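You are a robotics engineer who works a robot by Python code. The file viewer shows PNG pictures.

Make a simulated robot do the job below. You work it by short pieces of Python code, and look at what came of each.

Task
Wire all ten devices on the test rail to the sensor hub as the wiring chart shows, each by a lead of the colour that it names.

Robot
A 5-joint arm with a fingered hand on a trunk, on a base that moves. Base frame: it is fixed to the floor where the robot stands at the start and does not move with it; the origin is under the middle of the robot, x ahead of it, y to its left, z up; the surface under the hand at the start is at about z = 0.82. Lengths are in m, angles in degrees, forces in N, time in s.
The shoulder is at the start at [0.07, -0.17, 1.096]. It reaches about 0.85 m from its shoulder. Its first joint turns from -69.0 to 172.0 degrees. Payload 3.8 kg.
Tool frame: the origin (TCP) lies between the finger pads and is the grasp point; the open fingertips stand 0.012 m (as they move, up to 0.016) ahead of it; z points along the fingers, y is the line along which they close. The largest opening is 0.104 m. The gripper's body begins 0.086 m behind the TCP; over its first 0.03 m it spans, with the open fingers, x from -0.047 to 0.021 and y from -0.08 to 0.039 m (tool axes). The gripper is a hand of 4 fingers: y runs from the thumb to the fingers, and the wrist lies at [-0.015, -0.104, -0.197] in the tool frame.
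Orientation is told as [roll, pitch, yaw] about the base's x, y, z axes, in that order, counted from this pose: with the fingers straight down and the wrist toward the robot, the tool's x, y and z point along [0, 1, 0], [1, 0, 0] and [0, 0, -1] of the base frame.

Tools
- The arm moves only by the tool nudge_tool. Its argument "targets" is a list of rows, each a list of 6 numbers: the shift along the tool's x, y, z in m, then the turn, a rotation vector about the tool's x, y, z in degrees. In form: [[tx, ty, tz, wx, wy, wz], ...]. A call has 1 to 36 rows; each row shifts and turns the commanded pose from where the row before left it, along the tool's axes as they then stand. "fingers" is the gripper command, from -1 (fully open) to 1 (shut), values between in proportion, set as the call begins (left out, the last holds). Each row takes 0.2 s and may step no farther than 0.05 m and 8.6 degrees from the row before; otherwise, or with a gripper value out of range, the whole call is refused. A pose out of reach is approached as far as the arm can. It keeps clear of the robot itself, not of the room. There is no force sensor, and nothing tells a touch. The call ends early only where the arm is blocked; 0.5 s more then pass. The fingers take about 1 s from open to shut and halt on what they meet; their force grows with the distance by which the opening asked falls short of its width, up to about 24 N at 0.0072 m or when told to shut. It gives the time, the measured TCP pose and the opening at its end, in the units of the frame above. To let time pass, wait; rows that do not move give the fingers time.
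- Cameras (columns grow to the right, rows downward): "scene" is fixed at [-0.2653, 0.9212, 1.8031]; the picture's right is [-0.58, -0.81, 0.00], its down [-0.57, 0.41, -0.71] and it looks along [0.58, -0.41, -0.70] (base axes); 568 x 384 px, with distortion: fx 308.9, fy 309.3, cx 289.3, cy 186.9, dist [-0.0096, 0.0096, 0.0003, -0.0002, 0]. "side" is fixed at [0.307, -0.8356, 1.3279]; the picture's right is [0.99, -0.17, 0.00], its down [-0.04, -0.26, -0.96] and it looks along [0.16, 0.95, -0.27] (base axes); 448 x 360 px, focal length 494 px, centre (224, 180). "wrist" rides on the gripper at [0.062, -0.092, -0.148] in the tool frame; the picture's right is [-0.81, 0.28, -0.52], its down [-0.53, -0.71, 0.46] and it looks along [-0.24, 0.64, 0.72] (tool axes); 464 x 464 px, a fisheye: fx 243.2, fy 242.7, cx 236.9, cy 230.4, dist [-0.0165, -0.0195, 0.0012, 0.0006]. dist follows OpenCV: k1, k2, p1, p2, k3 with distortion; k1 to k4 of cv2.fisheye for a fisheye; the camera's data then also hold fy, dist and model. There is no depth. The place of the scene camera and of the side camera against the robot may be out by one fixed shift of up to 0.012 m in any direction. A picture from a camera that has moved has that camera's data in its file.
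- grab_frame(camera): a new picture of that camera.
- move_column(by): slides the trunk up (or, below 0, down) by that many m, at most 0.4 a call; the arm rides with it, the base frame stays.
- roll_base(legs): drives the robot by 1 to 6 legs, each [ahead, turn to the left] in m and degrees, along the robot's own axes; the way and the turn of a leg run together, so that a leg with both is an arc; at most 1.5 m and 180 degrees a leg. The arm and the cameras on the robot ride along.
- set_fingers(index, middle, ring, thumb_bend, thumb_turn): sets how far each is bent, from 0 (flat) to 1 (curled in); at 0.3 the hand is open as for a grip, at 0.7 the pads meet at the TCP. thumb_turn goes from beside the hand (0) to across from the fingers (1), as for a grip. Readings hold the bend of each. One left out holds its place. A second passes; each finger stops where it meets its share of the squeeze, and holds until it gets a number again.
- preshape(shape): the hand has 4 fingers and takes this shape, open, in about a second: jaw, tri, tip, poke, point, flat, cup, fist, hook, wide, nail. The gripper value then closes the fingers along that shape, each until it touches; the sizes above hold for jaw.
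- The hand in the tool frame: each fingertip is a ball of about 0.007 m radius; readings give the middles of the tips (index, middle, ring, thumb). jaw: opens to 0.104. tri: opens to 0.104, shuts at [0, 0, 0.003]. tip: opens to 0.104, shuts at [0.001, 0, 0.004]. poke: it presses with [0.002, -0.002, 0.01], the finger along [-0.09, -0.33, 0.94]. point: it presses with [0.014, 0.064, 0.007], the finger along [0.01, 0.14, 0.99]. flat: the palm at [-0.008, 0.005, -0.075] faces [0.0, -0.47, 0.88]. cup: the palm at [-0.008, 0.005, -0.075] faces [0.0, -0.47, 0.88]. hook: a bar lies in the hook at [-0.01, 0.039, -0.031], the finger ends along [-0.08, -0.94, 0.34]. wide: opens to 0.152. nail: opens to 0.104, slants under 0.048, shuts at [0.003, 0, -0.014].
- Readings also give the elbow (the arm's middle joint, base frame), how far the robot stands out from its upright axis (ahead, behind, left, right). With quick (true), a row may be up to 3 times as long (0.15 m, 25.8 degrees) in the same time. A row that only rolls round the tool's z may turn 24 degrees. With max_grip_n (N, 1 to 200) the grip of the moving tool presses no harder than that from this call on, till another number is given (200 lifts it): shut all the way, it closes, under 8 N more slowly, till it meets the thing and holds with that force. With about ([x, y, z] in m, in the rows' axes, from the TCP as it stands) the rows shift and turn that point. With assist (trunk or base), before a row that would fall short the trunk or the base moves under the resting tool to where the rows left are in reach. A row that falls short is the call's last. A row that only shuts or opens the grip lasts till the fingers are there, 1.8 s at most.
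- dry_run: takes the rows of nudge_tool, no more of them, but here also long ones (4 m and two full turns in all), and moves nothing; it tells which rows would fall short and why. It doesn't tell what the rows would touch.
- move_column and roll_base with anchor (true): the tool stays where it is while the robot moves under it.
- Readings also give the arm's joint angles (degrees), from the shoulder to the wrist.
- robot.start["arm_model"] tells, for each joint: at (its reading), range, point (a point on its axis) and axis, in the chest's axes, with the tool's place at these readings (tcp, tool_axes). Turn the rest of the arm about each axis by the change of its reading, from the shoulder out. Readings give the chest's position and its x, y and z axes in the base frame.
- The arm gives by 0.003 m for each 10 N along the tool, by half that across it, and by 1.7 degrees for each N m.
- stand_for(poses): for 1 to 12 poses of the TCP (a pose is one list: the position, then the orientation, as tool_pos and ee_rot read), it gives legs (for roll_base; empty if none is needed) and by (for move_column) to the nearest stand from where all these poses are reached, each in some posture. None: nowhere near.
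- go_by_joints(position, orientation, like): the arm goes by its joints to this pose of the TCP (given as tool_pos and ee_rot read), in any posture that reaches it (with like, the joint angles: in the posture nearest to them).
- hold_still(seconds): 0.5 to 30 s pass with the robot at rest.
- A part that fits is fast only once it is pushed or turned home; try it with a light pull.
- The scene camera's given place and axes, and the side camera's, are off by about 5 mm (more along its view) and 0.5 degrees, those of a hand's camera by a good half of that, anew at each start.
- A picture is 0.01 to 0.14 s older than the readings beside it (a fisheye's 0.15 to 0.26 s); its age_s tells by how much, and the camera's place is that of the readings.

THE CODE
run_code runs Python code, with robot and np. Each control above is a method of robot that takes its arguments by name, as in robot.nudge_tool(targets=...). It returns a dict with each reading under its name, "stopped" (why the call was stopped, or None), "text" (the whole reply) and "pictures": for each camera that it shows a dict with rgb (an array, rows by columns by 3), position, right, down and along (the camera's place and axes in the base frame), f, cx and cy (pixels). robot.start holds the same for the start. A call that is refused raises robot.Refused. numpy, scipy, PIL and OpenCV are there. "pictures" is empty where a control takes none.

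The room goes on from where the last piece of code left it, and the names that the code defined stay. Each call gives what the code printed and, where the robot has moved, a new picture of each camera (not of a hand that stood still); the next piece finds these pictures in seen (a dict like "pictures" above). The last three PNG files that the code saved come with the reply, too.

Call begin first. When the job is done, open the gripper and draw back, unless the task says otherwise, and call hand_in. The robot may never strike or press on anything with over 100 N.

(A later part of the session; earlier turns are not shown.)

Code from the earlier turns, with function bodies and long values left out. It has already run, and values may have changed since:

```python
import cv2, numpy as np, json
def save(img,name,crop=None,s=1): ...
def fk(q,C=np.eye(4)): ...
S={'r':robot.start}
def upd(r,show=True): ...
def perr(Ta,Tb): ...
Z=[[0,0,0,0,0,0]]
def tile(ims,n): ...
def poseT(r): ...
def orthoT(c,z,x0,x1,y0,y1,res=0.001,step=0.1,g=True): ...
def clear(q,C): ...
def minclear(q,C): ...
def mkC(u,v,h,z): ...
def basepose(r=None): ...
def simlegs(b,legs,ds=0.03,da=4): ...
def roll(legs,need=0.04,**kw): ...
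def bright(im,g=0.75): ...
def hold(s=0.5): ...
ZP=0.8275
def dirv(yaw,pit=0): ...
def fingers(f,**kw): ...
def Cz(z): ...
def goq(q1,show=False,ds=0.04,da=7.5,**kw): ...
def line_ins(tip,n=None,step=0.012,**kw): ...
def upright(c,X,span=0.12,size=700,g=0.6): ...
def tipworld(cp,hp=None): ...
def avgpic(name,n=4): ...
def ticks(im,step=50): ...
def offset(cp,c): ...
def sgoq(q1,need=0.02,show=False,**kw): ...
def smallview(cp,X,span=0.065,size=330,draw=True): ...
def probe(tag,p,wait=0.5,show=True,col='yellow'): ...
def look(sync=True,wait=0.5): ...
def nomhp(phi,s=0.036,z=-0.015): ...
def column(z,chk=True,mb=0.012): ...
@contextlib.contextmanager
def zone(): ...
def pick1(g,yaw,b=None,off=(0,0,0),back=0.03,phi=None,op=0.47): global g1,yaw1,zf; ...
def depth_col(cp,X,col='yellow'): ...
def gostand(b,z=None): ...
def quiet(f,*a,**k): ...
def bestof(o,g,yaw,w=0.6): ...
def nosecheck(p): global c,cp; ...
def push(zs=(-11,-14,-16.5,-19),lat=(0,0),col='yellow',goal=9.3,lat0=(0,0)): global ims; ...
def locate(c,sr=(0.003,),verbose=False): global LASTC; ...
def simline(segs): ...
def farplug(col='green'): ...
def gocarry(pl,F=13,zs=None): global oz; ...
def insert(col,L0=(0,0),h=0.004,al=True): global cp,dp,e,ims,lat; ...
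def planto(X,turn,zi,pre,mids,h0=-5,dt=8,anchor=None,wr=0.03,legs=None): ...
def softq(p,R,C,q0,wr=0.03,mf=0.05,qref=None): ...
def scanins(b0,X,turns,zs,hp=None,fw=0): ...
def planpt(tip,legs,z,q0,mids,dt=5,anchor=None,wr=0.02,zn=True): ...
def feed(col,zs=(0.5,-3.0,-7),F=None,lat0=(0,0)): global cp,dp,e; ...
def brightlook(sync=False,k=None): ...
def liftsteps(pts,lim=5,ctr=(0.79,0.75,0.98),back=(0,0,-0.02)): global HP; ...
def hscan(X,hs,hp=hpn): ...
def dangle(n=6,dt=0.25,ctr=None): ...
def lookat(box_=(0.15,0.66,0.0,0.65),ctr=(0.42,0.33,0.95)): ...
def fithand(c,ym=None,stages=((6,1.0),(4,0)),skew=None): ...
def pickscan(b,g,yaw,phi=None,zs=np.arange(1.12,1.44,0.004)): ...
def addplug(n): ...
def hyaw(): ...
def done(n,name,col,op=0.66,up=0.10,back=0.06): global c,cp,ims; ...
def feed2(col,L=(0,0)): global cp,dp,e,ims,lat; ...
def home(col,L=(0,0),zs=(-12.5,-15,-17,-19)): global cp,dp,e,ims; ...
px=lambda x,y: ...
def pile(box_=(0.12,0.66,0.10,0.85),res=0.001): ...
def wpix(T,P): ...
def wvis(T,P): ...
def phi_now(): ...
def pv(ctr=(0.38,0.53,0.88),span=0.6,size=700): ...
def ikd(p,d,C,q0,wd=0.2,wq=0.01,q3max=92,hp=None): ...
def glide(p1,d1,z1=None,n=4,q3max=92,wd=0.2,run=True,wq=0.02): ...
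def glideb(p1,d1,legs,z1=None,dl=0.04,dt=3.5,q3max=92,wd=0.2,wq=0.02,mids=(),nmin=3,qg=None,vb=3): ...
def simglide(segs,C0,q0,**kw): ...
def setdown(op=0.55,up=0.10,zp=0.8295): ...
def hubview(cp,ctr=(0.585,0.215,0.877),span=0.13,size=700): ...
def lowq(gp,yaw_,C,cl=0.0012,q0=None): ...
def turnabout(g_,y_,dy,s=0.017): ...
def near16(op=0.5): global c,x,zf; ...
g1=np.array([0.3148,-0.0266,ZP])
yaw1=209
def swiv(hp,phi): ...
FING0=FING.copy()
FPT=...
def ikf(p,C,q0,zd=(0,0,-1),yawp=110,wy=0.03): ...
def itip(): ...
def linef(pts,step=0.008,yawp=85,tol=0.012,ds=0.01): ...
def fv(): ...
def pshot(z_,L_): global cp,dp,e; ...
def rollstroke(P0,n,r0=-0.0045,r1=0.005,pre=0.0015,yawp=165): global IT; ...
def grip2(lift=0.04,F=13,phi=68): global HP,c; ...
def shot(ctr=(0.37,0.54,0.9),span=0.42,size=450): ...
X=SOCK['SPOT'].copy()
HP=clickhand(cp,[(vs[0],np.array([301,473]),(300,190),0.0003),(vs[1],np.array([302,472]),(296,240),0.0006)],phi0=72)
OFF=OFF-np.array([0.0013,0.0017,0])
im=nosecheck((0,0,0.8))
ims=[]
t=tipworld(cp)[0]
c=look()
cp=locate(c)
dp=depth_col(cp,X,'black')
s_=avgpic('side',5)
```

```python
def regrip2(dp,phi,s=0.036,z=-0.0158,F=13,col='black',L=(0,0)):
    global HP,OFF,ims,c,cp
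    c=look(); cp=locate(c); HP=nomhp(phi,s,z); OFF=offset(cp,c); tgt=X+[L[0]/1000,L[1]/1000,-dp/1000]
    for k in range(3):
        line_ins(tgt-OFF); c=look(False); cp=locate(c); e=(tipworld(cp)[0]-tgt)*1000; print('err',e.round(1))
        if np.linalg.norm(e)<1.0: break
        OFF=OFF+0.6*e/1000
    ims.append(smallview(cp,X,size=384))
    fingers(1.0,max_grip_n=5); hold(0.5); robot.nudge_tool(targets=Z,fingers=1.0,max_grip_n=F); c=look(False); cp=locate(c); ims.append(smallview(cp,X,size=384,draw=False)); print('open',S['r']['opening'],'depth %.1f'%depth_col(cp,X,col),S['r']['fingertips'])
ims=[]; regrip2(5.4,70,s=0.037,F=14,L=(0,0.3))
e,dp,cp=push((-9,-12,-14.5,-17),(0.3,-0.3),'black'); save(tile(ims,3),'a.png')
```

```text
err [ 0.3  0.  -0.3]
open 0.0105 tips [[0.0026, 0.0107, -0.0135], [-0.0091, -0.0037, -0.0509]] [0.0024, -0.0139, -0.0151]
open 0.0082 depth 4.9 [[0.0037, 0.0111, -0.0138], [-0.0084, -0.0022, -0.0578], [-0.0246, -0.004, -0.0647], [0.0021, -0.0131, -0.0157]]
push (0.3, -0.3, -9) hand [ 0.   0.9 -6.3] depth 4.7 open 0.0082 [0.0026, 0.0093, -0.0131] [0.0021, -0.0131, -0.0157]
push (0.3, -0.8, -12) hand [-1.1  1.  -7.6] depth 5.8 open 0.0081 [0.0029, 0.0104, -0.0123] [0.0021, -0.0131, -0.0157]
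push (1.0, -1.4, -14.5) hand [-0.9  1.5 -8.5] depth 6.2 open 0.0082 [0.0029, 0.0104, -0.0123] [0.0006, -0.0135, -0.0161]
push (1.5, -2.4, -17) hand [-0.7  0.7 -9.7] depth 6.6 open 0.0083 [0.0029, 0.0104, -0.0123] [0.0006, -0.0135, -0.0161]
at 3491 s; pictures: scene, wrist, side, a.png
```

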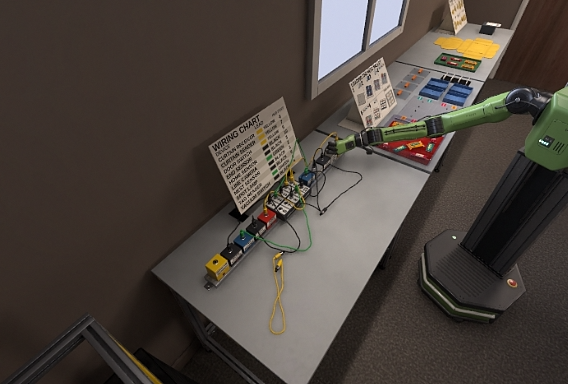

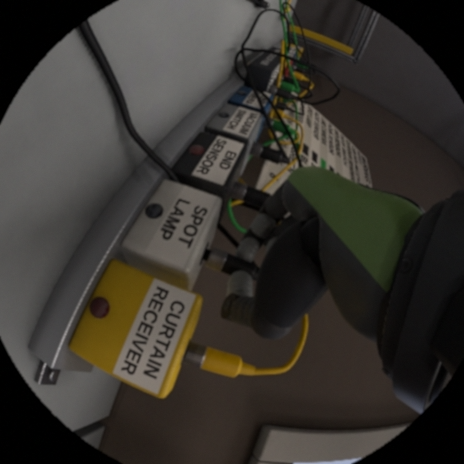

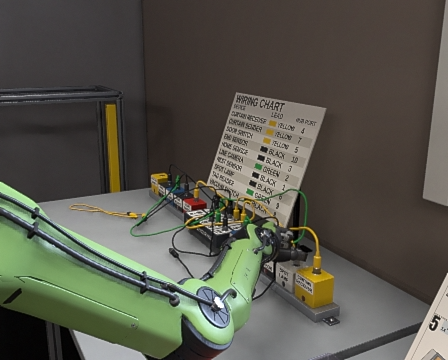

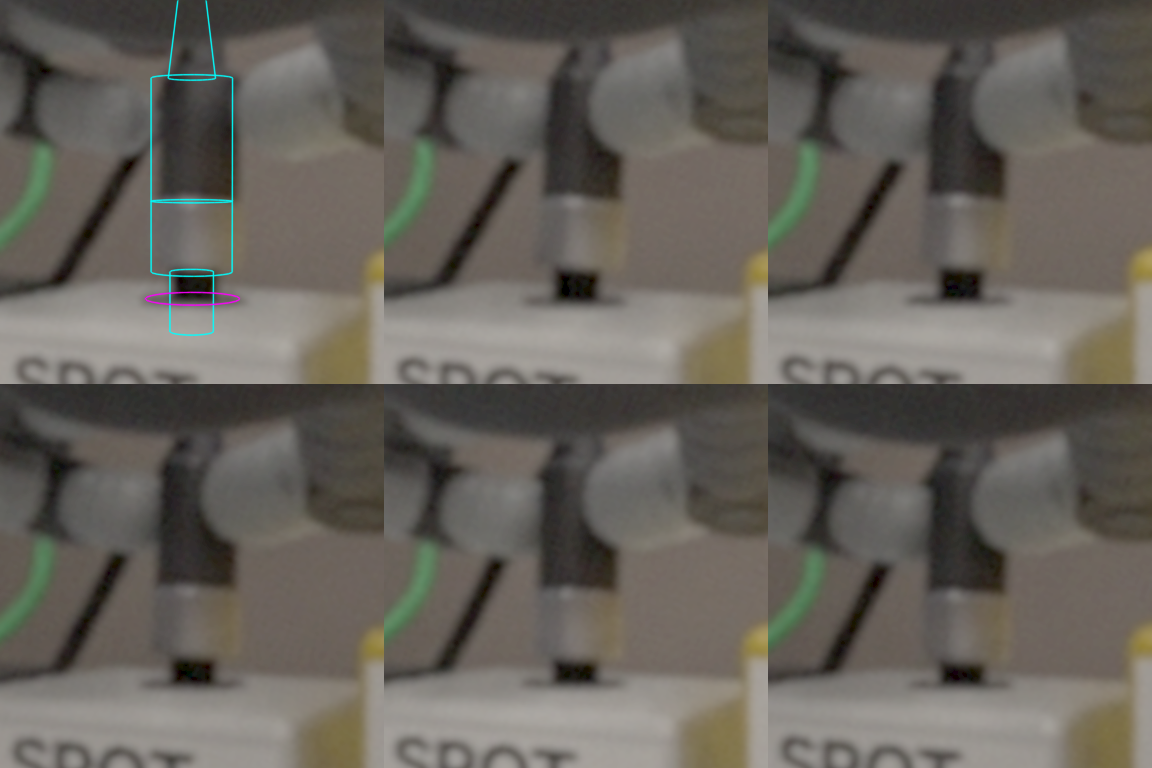

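```python
ims=[]; e,dp,cp=push((-19,-21),(1.9,-2.4),'black',lat0=(0,0.8)); save(np.hstack(ims),'a.png')
```

```text
push (1.9, -2.4, -19) hand [ -0.4   1.4 -10.3] depth 6.6 open 0.0083 [0.0029, 0.0104, -0.0123] [-0.0001, -0.0129, -0.0156]
push (2.2, -2.8, -21) hand [ -0.5   0.6 -12.7] depth 8.5 open 0.0084 [0.0029, 0.0104, -0.0123] [-0.0001, -0.0129, -0.0156]
at 3493 s; pictures: scene, wrist, side, a.png
```

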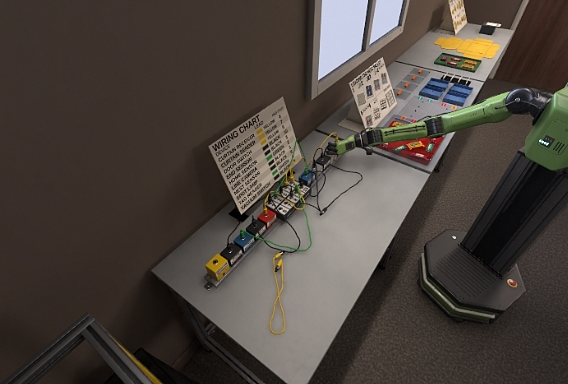

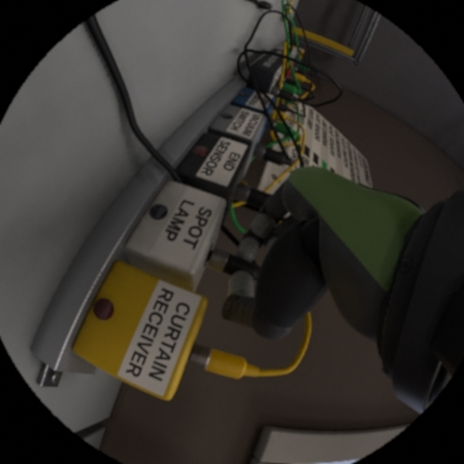

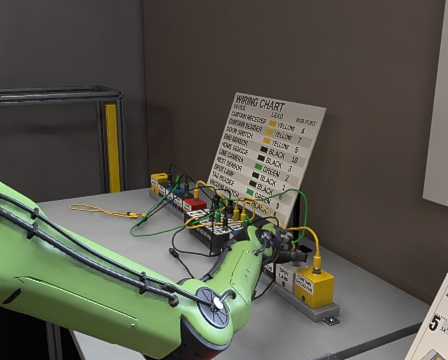

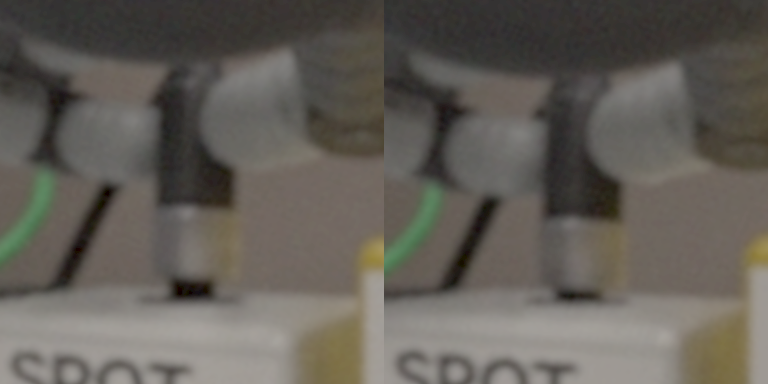

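```python
ims=[]
for z_ in (-23,-25): e,dp,cp=probe('push',(2.4,-2.8,z_),col='black')
save(np.hstack(ims),'a.png')
```

```text
push (2.4, -2.8, -23) hand [ -0.    1.2 -14.4] depth 10.1 open 0.0085 [0.0029, 0.0104, -0.0123] [0.0008, -0.0124, -0.0161]
push (2.4, -2.8, -25) hand [ -1.2   0.3 -15.4] depth 10.0 open 0.0086 [0.0029, 0.0104, -0.0123] [0.0008, -0.0124, -0.0161]
at 3495 s; pictures: scene, wrist, side, a.png
```

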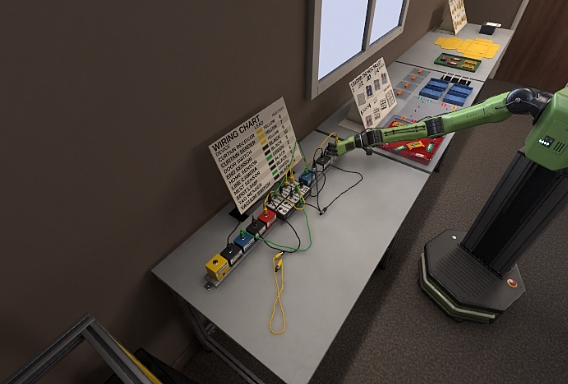

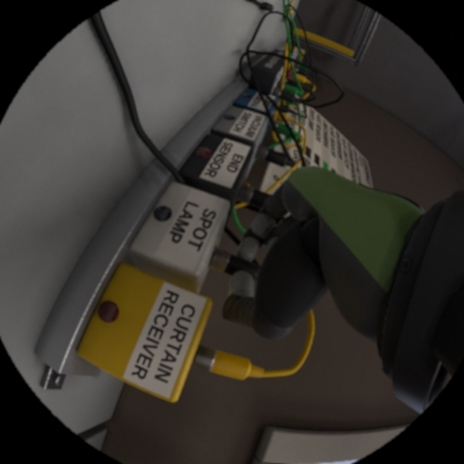

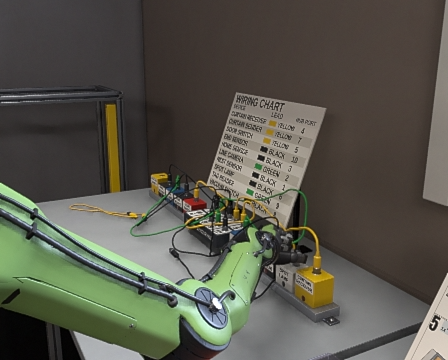

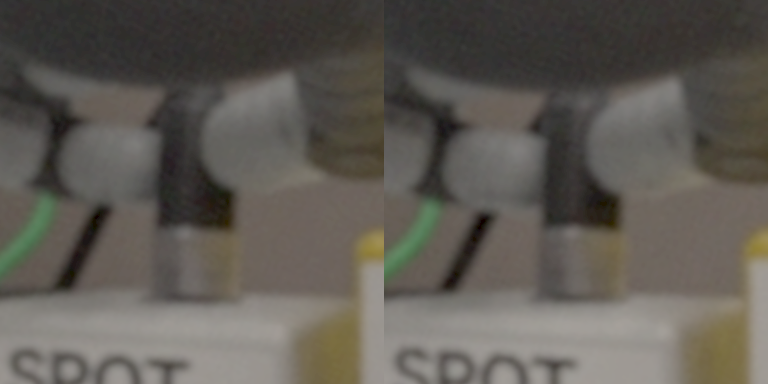

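```python
e=np.array([0,0,-14.3])
done('SPOT','black L','black',op=0.62,up=0.16,back=0.06)
```

```text
pull (0, 0, np.float64(-10.9)) hand [ -0.7   0.5 -13. ] depth 10.5 open 0.0077 [0.0029, 0.0104, -0.0123] [0.0022, -0.0123, -0.016]
open 0.0215 tips [[0.0021, 0.0177, -0.0143], [-0.0083, -0.003, -0.0513]] [0.0021, -0.0179, -0.0152]
depth open 10.2
softline end [ 11.  48.  82. -36. -27.] [ 0.542 -0.123  0.929] x [-0.38  0.01 -0.93] z [ 0.92 -0.06 -0.38] clear 0.059 self 0.210 f 0.041
final depth 11.2
at 3505 s; pictures: scene, wrist, side, a.png
```

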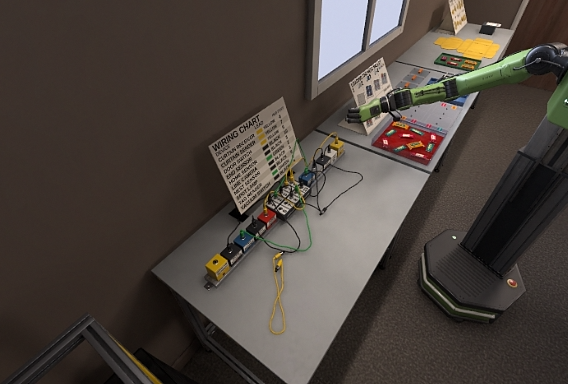

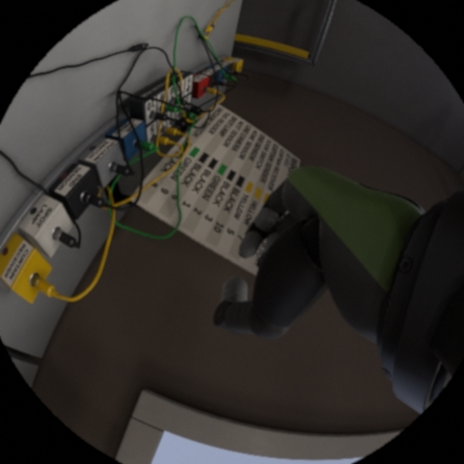

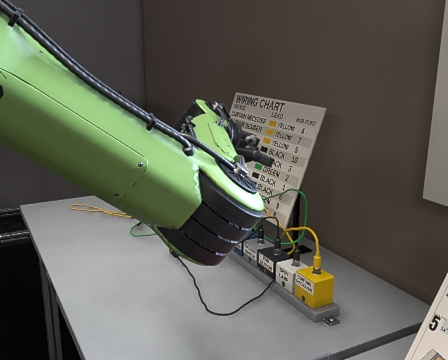

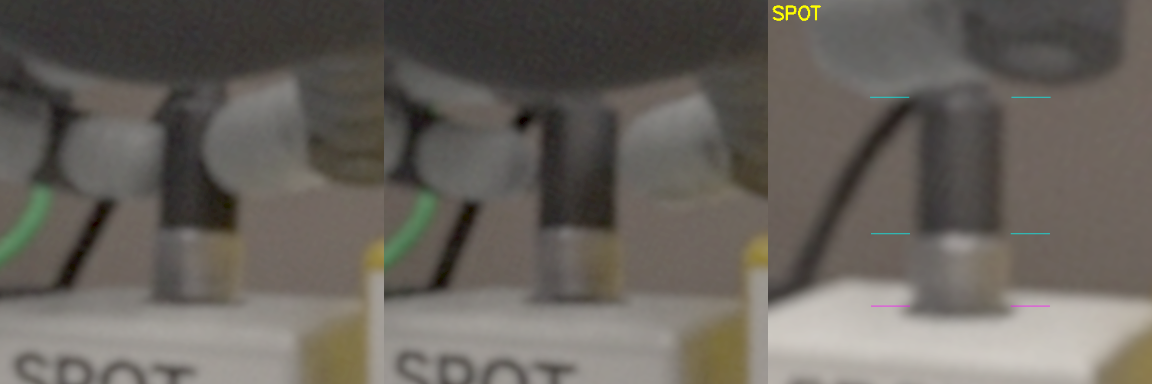

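```python
c=look(); cp=locate(c)
save(np.hstack([cv2.resize(pile((0.25,0.65,-0.15,0.35),0.0005),(875,700)),upright(cp,np.array([0.46,0.13,0.83]),0.25,700,0.6)['rgb']]),'a.png')
save(pile((0.22,0.60,0.35,0.75),0.0005),'b.png')
```

```text
at 3505 s; pictures: scene, wrist, side, a.png, b.png
```

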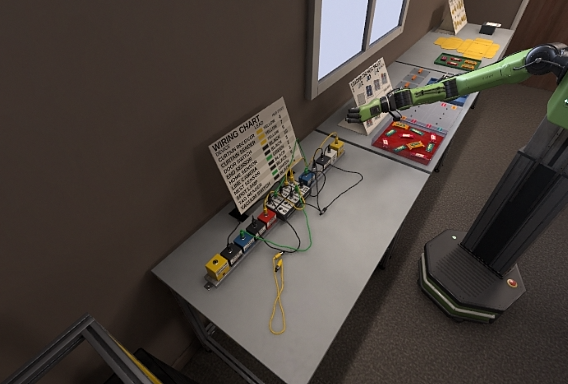

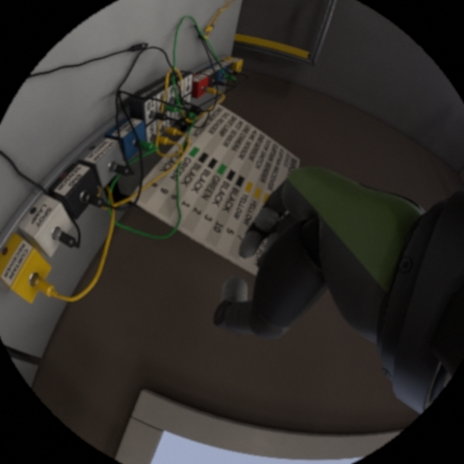

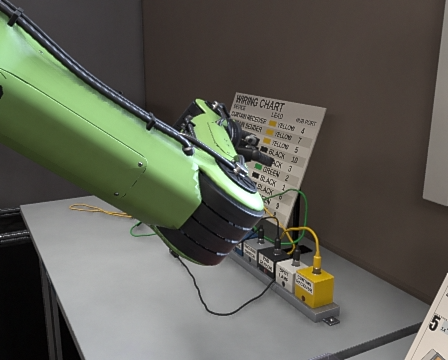

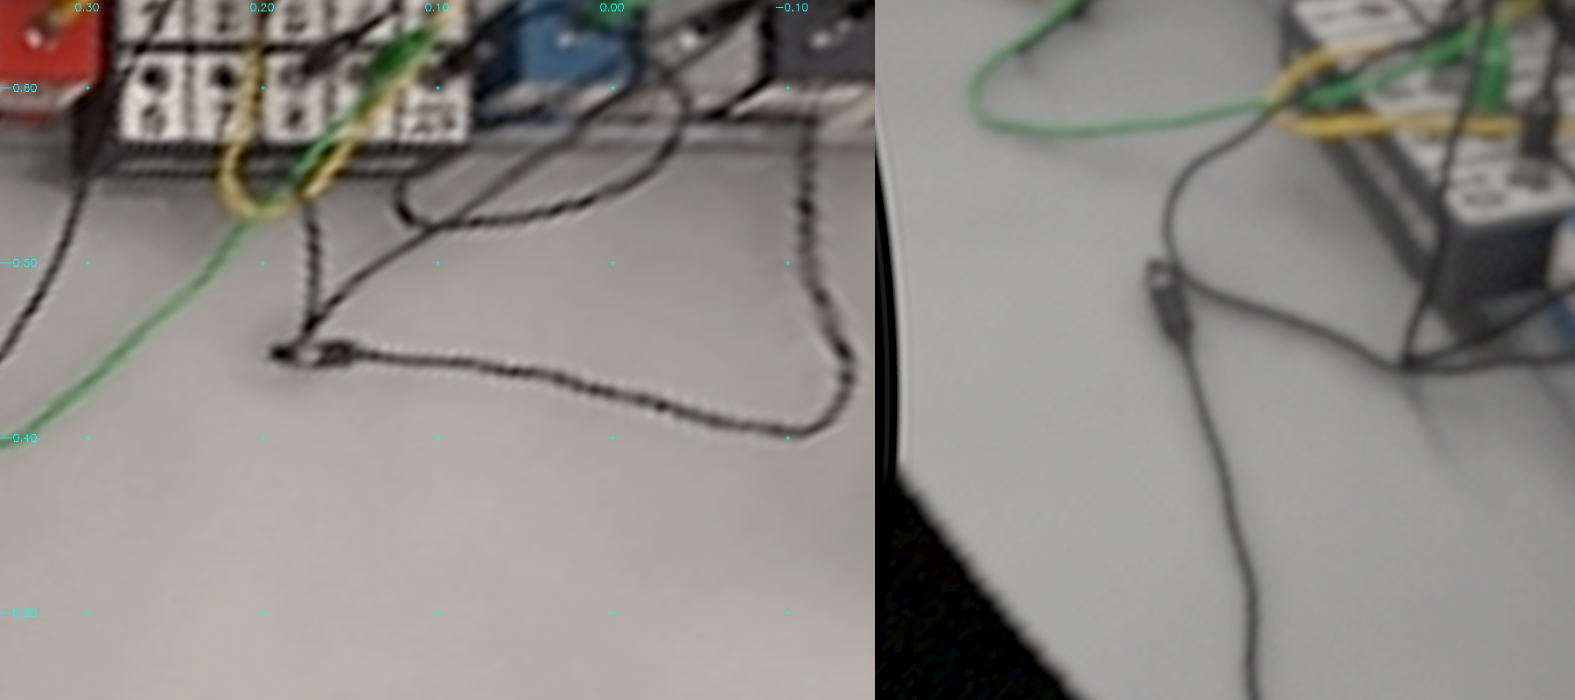

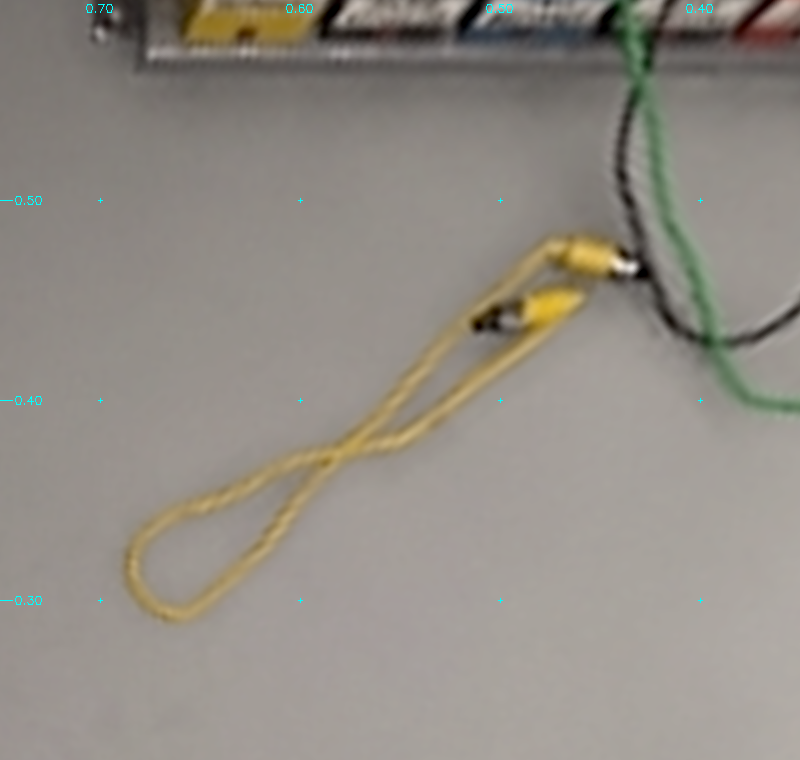

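```python
FING=FPT
for b_ in ([-0.22,0.10,90],[-0.22,0.05,90],[-0.22,0.0,90],[-0.22,0.05,100],[-0.22,-0.05,95]):
    b_=np.array(b_,float); print('---',b_)
    FING=FING0
    for yw in (70,105,130): pickscan(b_,np.array([0.37,0.48,ZP]),yw)
    FING=FPT
    for z_ in (1.30,1.38):
        out=[]
        for p_ in ((0.462,0.484,0.829),(0.34,0.47,0.829)):
            q,cs=ikf(np.array(p_),mkC(*b_,z_),np.array([-30,60,70,-20,100.]),yawp=130); T=fk(q,mkC(*b_,z_)); out.append((q.round(0).tolist(),round(cs,1),round(float(np.degrees(np.arctan2(T[1,0],T[0,0])))),round(float(clear(q,mkC(*b_,z_))['b'][0]),3)))
        print('  finger',z_,out)
FING=FING0
```

```text
--- [-0.22  0.1  90.  ]
[-0.22  0.1  90.  ] z 1.328 psi -0.1 [ -7.  44.  79. -68. 125.] jm 41
[-0.22  0.1  90.  ] z 1.436 psi -2.1 [ -2.  37.  45. -15.  94.] jm 18
[-0.22  0.1  90.  ] z 1.244 psi 0.8 [-48.  84.  83.  -7. 137.] jm 18
  finger 1.3 [([-37.0, 68.0, 73.0, -12.0, 92.0], np.float64(16.8), 143, 0.071), ([-53.0, 82.0, 78.0, 14.0, 81.0], np.float64(1.1), -178, 0.08)]
  finger 1.38 [([14.0, 39.0, 50.0, -69.0, 91.0], np.float64(1.2), 77, 0.08), ([-14.0, 39.0, 90.0, -71.0, 88.0], np.float64(0.4), 103, 0.08)]
--- [-0.22  0.05 90.  ]
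[-0.22  0.05 90.  ] z 1.292 psi -0.0 [  2.  43.  77. -73. 119.] jm 40
[-0.22  0.05 90.  ] z 1.436 psi -2.8 [ 11.  34.  32. -12.  85.] jm 8
[-0.22  0.05 90.  ] z 1.204 psi -8.3 [-40.  83.  87. -16. 131.] jm 26
  finger 1.3 [([22.0, 41.0, 56.0, -82.0, 87.0], np.float64(1.3), 76, 0.08), ([-39.0, 68.0, 91.0, -20.0, 84.0], np.float64(12.8), 156, 0.072)]
  finger 1.38 [([17.0, 38.0, 47.0, -59.0, 79.0], np.float64(0.7), 91, 0.08), ([-6.0, 37.0, 83.0, -67.0, 79.0], np.float64(0.2), 108, 0.08)]
--- [-0.22  0.   90.  ]
[-0.22  0.   90.  ] z 1.232 psi -0.0 [ 12.  43.  77. -81. 112.] jm 34
[-0.22  0.   90.  ] z 1.412 psi -3.5 [ 20.  34.  27. -14.  80.] jm 5
[-0.22  0.   90.  ] none
  finger 1.3 [([25.0, 40.0, 52.0, -72.0, 75.0], np.float64(0.7), 90, 0.08), ([6.0, 37.0, 86.0, -86.0, 78.0], np.float64(0.4), 100, 0.08)]
  finger 1.38 [([25.0, 37.0, 35.0, -48.0, 65.0], np.float64(0.4), 102, 0.08), ([2.0, 35.0, 75.0, -63.0, 70.0], np.float64(0.1), 114, 0.08)]
--- [ -0.22   0.05 100.  ]
[ -0.22   0.05 100.  ] z 1.380 psi -0.1 [ -5.  43.  59. -56. 131.] jm 27
[ -0.22   0.05 100.  ] z 1.436 psi -2.1 [ -1.  41.  34. -10. 102.] jm 10
[ -0.22   0.05 100.  ] z 1.272 psi 0.5 [-47.  76.  72.  -3. 136.] jm 19
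  finger 1.3 [([-48.0, 74.0, 64.0, -3.0, 108.0], np.float64(4.6), 146, 0.076), ([-62.0, 86.0, 101.0, -45.0, 136.0], np.float64(3.0), 131, 0.076)]
  finger 1.38 [([28.0, 43.0, 20.0, -60.0, 95.0], np.float64(1.5), 70, 0.08), ([-39.0, 57.0, 80.0, -22.0, 89.0], np.float64(2.4), 146, 0.077)]
--- [-0.22 -0.05 95.  ]
[-0.22 -0.05 95.  ] z 1.232 psi -0.1 [ 17.  44.  67. -77. 112.] jm 33
[-0.22 -0.05 95.  ] z 1.380 psi -4.9 [ 21.  37.  27. -18.  83.] jm 5
[-0.22 -0.05 95.  ] none
  finger 1.3 [([31.0, 42.0, 38.0, -64.0, 71.0], np.float64(0.6), 93, 0.08), ([12.0, 38.0, 76.0, -84.0, 81.0], np.float64(0.5), 97, 0.08)]
  finger 1.38 [([36.0, 40.0, 9.0, -26.0, 53.0], np.float64(1.5), 113, 0.078), ([8.0, 36.0, 65.0, -62.0, 72.0], np.float64(0.2), 111, 0.08)]
at 3505 s; pictures: none, as the robot has not moved
```

```python
b=np.r_[-0.22,0.08,90,1.3,0,-10,70,115,-80,10]
with zone(): gostand(b)
print(basepose())
upd(robot.preshape(shape='point'),False); FING=FPT; hold(0.5); IT=np.array(S['r']['fingertips'][0]); print(IT)
q,cs=ikf(np.array([0.45,0.42,0.829]),Cz(1.36),np.array([10,39,60,-69,90.]),yawp=90); print(q.round(0),cs)
with zone(): sgoq(q,0.04)
column(1.45); c=look(); cp=locate(c); print(itip())
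im=bright(orthoT(c,0.826,0.34,0.54,0.40,0.60,0.00025),0.55); save(ticks(im.copy()),'a.png')
```

```text
legs [[0.0, 21.41], [0.511, 0.0], [0.0, 0.357]] clear 0.195 free 0.032 end [-0.2203  0.0784 90.0057]
t 3512.5 stop None tcp [0.3606 0.5151 1.2219] open 0.0213 q [-10.1  70.4 115.2 -80.2  10.3] chest [-0.2211  0.0816  1.4579] hd 89.98
[-0.2211  0.0816 89.9797  1.4579]
[0.0125 0.0623 0.0001]
[ 22.  39.  43. -84. 108.] 0.6824390087322805
[0.4502 0.4198 0.919 ]
at 3520 s; pictures: scene, wrist, side, a.png
```

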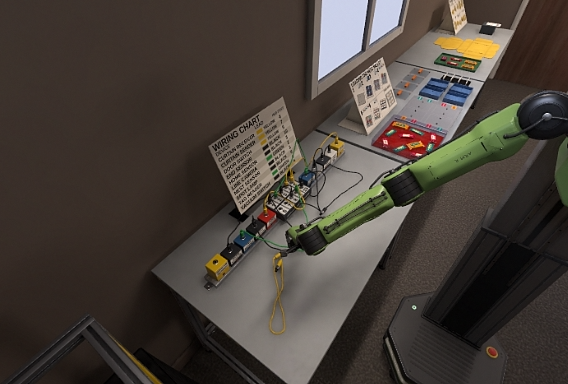

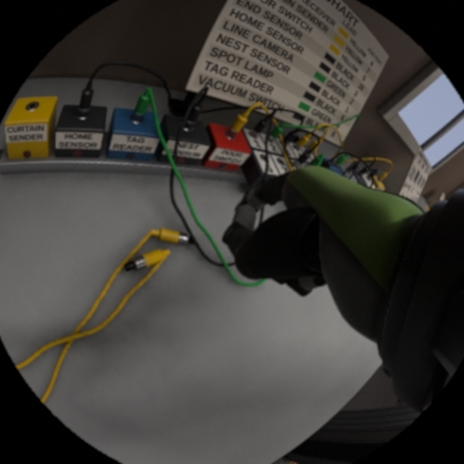

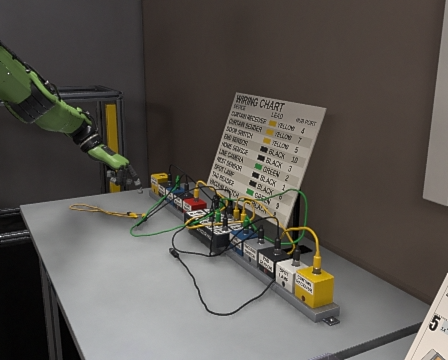

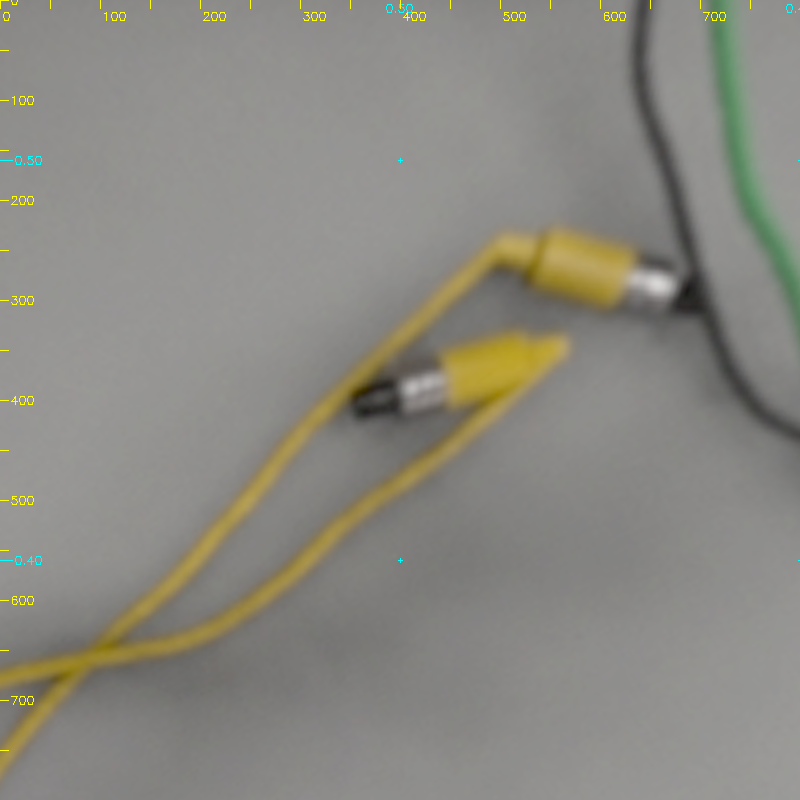

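```python
def fgo(p,zc,yawp=90,hi=0.03):
    q,cs=ikf(np.array([p[0],p[1],0.8285]),Cz(zc),S['q'],yawp=yawp); assert cs<5; 
    if S['C'][2,3]<zc+hi: column(zc+hi,False)
    print(q.round(0),'clr %.3f'%minclear(q,S['C'])); goq(q,ds=0.015,da=5); column(zc+0.012,False); column(zc,False); hold(0.5)
    print('tip',(poseT(S['r'])@np.r_[S['r']['fingertips'][0],1])[:3])
def ylook(p=(0.42,0.40),zc=1.36,box_=(0.28,0.52,0.38,0.62),yawp=90):
    global c
    column(zc+0.09,False); q,cs=ikf(np.array([p[0],p[1],0.829]),Cz(zc),S['q'],yawp=yawp); goq(q,ds=0.02); c=look()
    im=bright(orthoT(c,0.826,*box_,0.0003),0.55); save(ticks(im.copy()),'a.png')
fgo((0.422,0.517),1.36)
linef([[0.40,0.497,0.8285],[0.36,0.465,0.8285],[0.325,0.45,0.8285]],yawp=90,step=0.006); hold(0.5)
linef([[0.329,0.454,0.8285]],yawp=90)
ylook()
```

```text
[ 12.  38.  61. -71.  83.] clr 0.091
Traceback (most recent call last):
  File "code542", line 11, in <module>
    fgo((0.422,0.517),1.36)
    ~~~^^^^^^^^^^^^^^^^^^^^
  File "code542", line 5, in fgo
    print(q.round(0),'clr %.3f'%minclear(q,S['C'])); goq(q,ds=0.015,da=5); column(zc+0.012,False); column(zc,False); hold(0.5)
                                                                                                   ~~~~~~^^^^^^^^^^
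  File "code106", line 6, in column
    if min(cl['f'][0],cl['b'][0],cl['a'][0])<(0.02 if chk else 0.0) or cl['a'][0]<0.012 or cl['b'][0]<(0.012 if chk else 0.005): raise Abort('column clearance %s'%cl)
                                                                                                                                 ^^^^^^^^^^^^^^^^^^^^^^^^^^^^^^^^^^^^^
Abort: column clearance {'f': (np.float64(-0.0020160037272776866), 'table'), 'b': (np.float64(0.07639605042024396), 'table'), 'a': (np.float64(0.155188376432294), 'table'), 's': np.float64(0.17366487678752374)}
at 3524 s; pictures: scene, wrist, side
```

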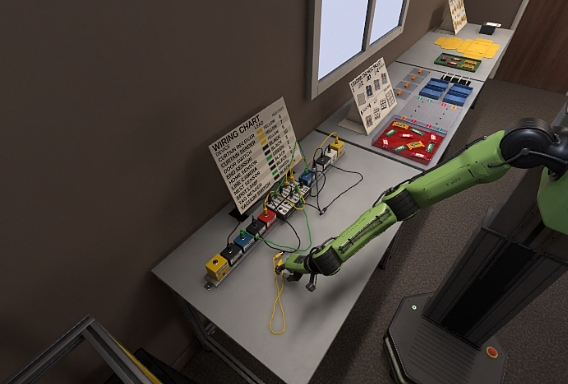

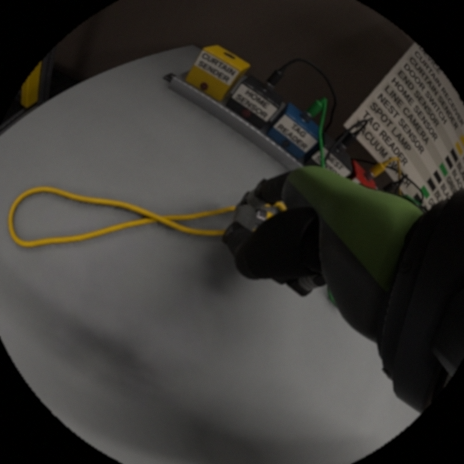

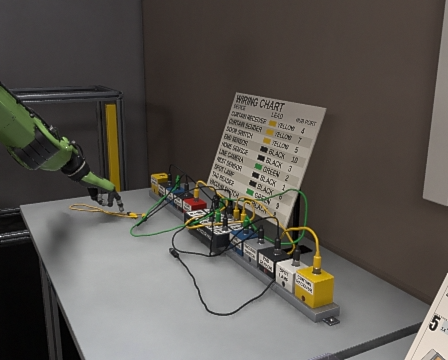

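```python
print(itip(),(poseT(S['r'])@np.r_[S['r']['fingertips'][0],1])[:3])
def fgo(p,zc,yawp=90,hi=0.03):
    q,cs=ikf(np.array([p[0],p[1],0.8285]),Cz(zc),S['q'],yawp=yawp); assert cs<5
    if S['C'][2,3]<zc+hi: column(zc+hi,False)
    print(q.round(0),'clr %.3f'%minclear(q,S['C'])); goq(q,ds=0.015,da=5); column(zc+0.012,False); linef([[p[0],p[1],0.8285]],yawp=yawp,step=0.004); hold(0.5)
    print('tip',(poseT(S['r'])@np.r_[S['r']['fingertips'][0],1])[:3])
linef([[0.422,0.517,0.8285]],yawp=90,step=0.004); hold(0.5); print((poseT(S['r'])@np.r_[S['r']['fingertips'][0],1])[:3])
linef([[0.40,0.497,0.8285],[0.36,0.465,0.8285],[0.325,0.45,0.8285]],yawp=90,step=0.006); hold(0.5)
linef([[0.329,0.454,0.8285]],yawp=90)
ylook()
```

```text
[0.422  0.517  0.8405] [0.4214 0.5181 0.8398]
[0.4208 0.5165 0.8282]
at 3536 s; pictures: scene, wrist, side, a.png
```

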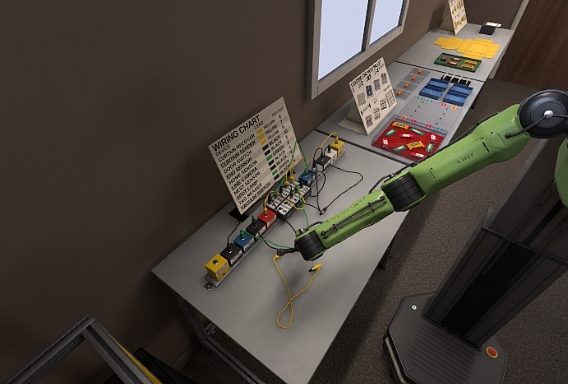

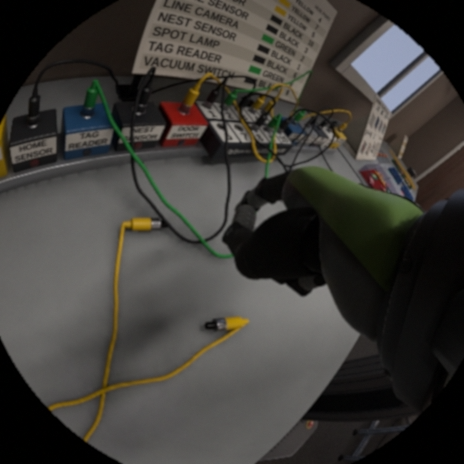

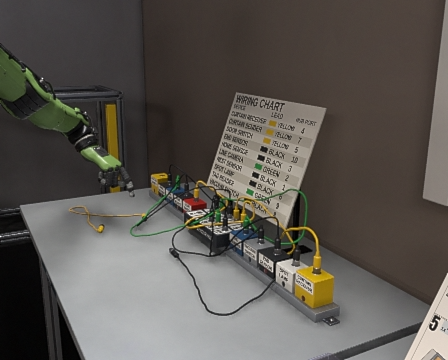

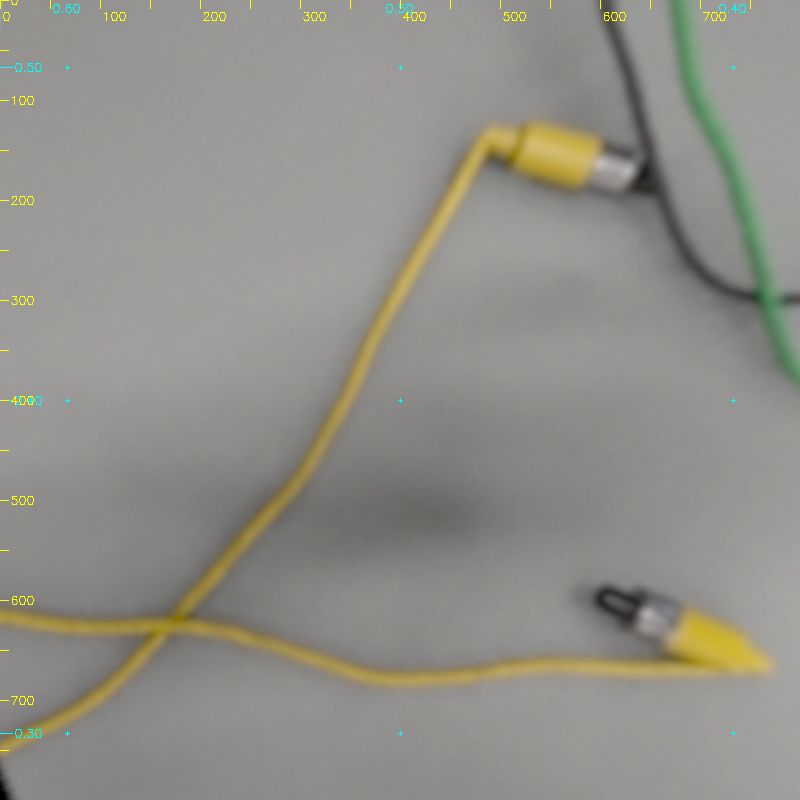

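```python
FING=FING0
tail=np.array([0.3205,0.389,ZP])
for yw in (5,-10):
  print('yaw',yw)
  for v_ in (0.1,0.2,0.3,0.4,0.5):
    for hd in (30,45,60,75,90):
        r_=quiet(pickscan,np.array([-0.22,v_,hd]),tail+0.023*dirv(yw),yw)
        if r_ is not None and abs(r_[4])<3: print(v_,hd,r_[3:].round(2))
FING=FPT
```

```text
yaw 5
0.1 90 [  1.39   0.03  12.32  32.45  48.61 -94.12 166.44]
0.3 75 [  1.4    0.01 -10.42  32.58  77.82 -96.17 165.75]
0.4 60 [   1.3    -0.02  -15.42   37.92  102.33 -108.17  156.48]
0.5 45 [   1.25    0.86  -13.96   41.47  112.79 -109.85  144.7 ]
0.5 60 [  1.4    0.25 -24.88  37.57  85.14 -83.29 162.36]
yaw -10
0.4 60 [   1.34    0.14   -8.04   32.96   88.35 -108.59  164.45]
0.5 60 [  1.44  -1.25 -13.56  32.65  68.55 -85.29 166.94]
at 3536 s; pictures: none, as the robot has not moved
```

```python
IT=np.array(S['r']['fingertips'][0])
fgo((0.3305,0.450),1.38,yawp=100)
tl=np.array([0.3205,0.389,0.8285])
linef([tl+0.048*dirv(70),tl+0.045*dirv(55),tl+0.045*dirv(40),tl+0.045*dirv(24)],yawp=100,step=0.005); hold(0.5)
linef([tl+0.046*dirv(30)],yawp=100)
ylook((0.36,0.33),1.36,(0.25,0.45,0.32,0.52),yawp=90)
```

```text
[-14.  38.  91. -72.  89.] clr 0.071
tip [0.3306 0.4505 0.8291]
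at 3551 s; pictures: scene, wrist, side, a.png
```

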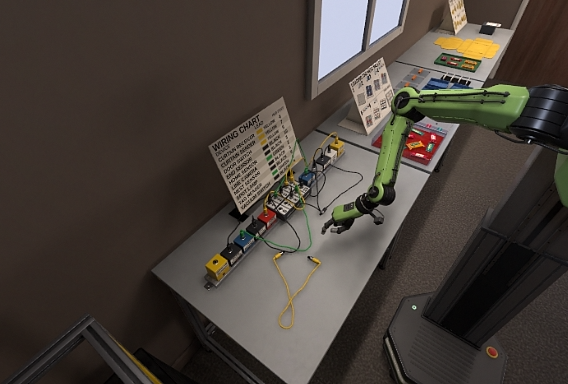

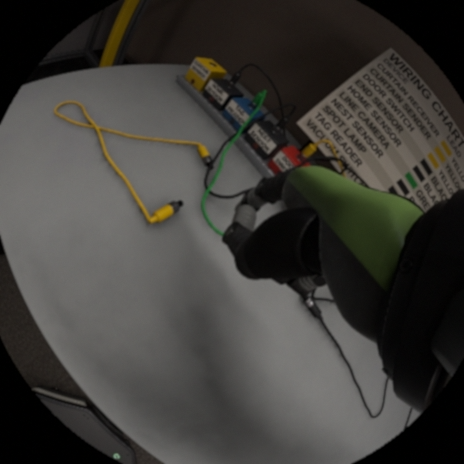

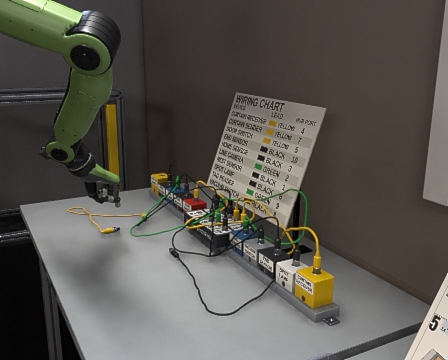

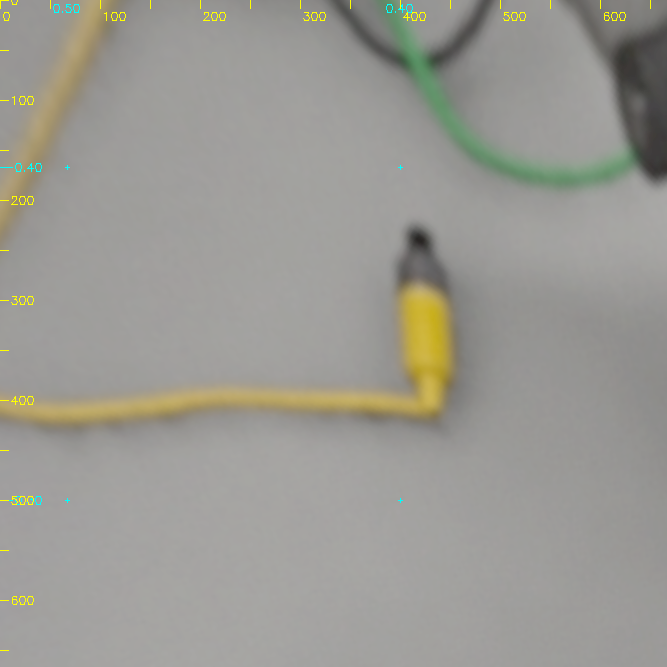

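```python
column(1.48,False); FING=FING0; upd(robot.preshape(shape='nail'),False); fingers(0.5)
g=np.array([0.3475,0.392,ZP]); yaw=4; b0=basepose()
for tn in (0,-3,-6):
    for fw in (0,0.03,0.06):
        pickscan(simlegs(b0,[[fw,0],[0,tn]])[-1],g,yaw)
```

```text
open 0.0266 tips [[0.0019, 0.0193, -0.0144], [-0.0088, -0.0045, -0.0471]] [0.0016, -0.0221, -0.0161]
[-0.22  0.08 89.96] z 1.364 psi -0.1 [ 15.  34.  50. -99. 165.] jm 7
[-0.22  0.11 89.96] z 1.404 psi 0.0 [ 13.  32.  44. -91. 167.] jm 5
[-0.22  0.14 89.96] z 1.416 psi -2.5 [ 10.  32.  44. -90. 167.] jm 5
[-0.22  0.08 86.96] z 1.312 psi 0.2 [  14.   35.   64. -110.  163.] jm 5
[-0.22  0.11 86.96] z 1.360 psi -0.1 [  11.   33.   58. -102.  165.] jm 7
[-0.22  0.14 86.96] z 1.400 psi -0.0 [  9.  32.  53. -94. 167.] jm 5
[-0.22  0.08 83.96] z 1.300 psi 4.3 [  15.   33.   69. -110.  162.] jm 5
[-0.22  0.11 83.96] z 1.316 psi 1.2 [  11.   34.   69. -110.  163.] jm 5
[-0.22  0.14 83.96] z 1.352 psi -0.0 [   7.   33.   66. -105.  164.] jm 8
at 3555 s; pictures: scene, wrist, side
```

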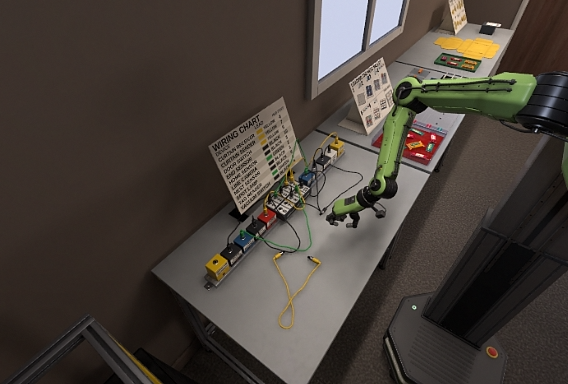

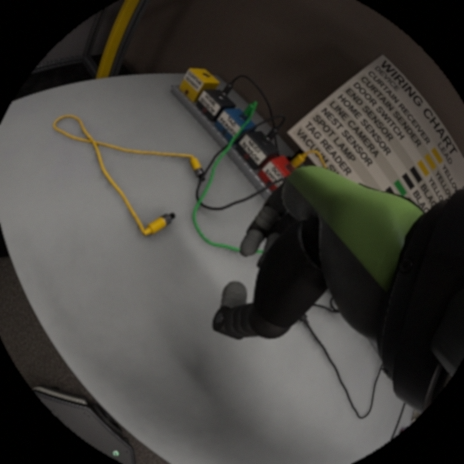

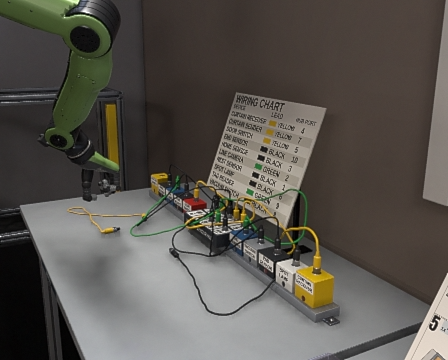

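```python
roll([[0.02,0]],0.03)
pick1(g,yaw,None,op=0.4,back=0.02)
```

```text
legs [[0.02, 0.0]] clear 0.137 free 0.170 end [-0.2213  0.101  89.9597]
t 3556.0 stop None tcp [0.3072 0.3135 0.9479] open 0.0265 q [-52.7  63.3 103.2 -50.9 117. ] chest [-0.2213  0.105   1.4765] hd 89.97
open 0.0309 tips [[0.0023, 0.0228, -0.0144], [-0.0088, -0.0045, -0.0471]] [0.0017, -0.0228, -0.015]
z 1.392 psi -0.1 [ 14.  33.  46. -93. 166.]
plug [ 0.3438  0.3895 11.0174] rms 7.9
shift [-3.7 -2.5  0. ] 7.0 hover q [ 11.  32.  52. -97. 168.] pick q [  7.  33.  55. -93. 164.] [ 0.5  0.  -0. ] {'f': -0.0, 'b': 0.043, 'a': 0.12, 's': 0.157}
at 3562 s; pictures: scene, wrist, side, p.png
```

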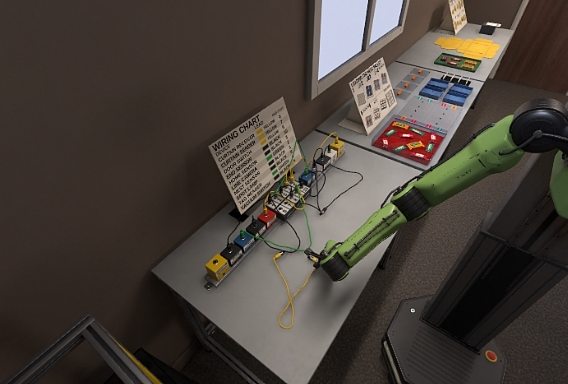

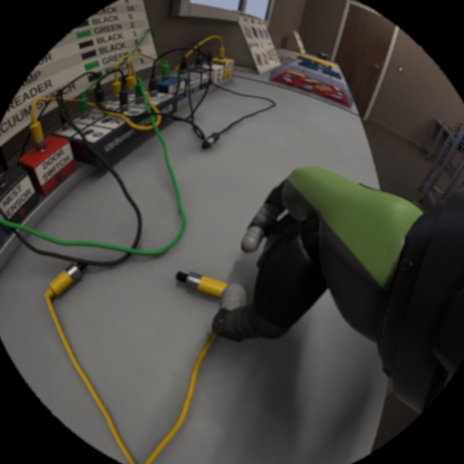

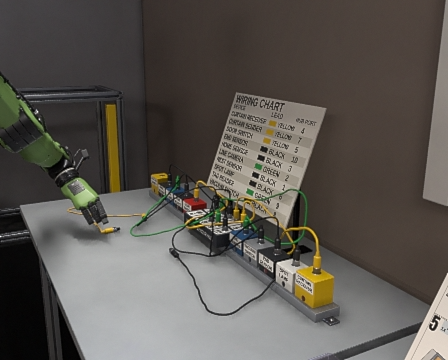

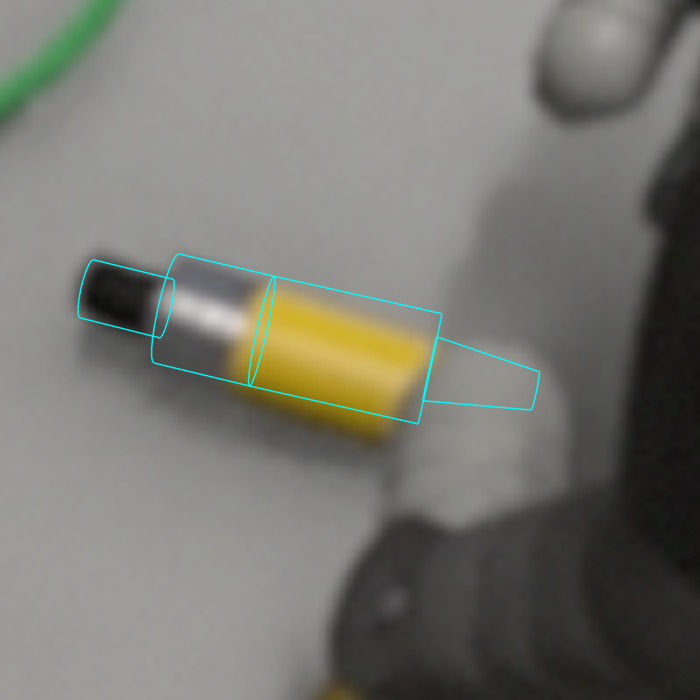

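```python
g1,yaw1=turnabout(g1,yaw1,-7,s=0.006); print(g1,yaw1)
near16(0.47)
```

```text
[0.3434 0.3929 0.8275] 4.0173672065069805
open 0.0278 tips [[0.0019, 0.0206, -0.0141], [-0.0094, -0.004, -0.048]] [0.0012, -0.02, -0.0154]
z 1.392 psi 0.1 [ 13.  32.  47. -94. 167.]
[-0.2 -0.   0. ]
[0.345  0.3911 7.0532] 10.742779015842757
at 3565 s; pictures: scene, wrist, side, p.png
```

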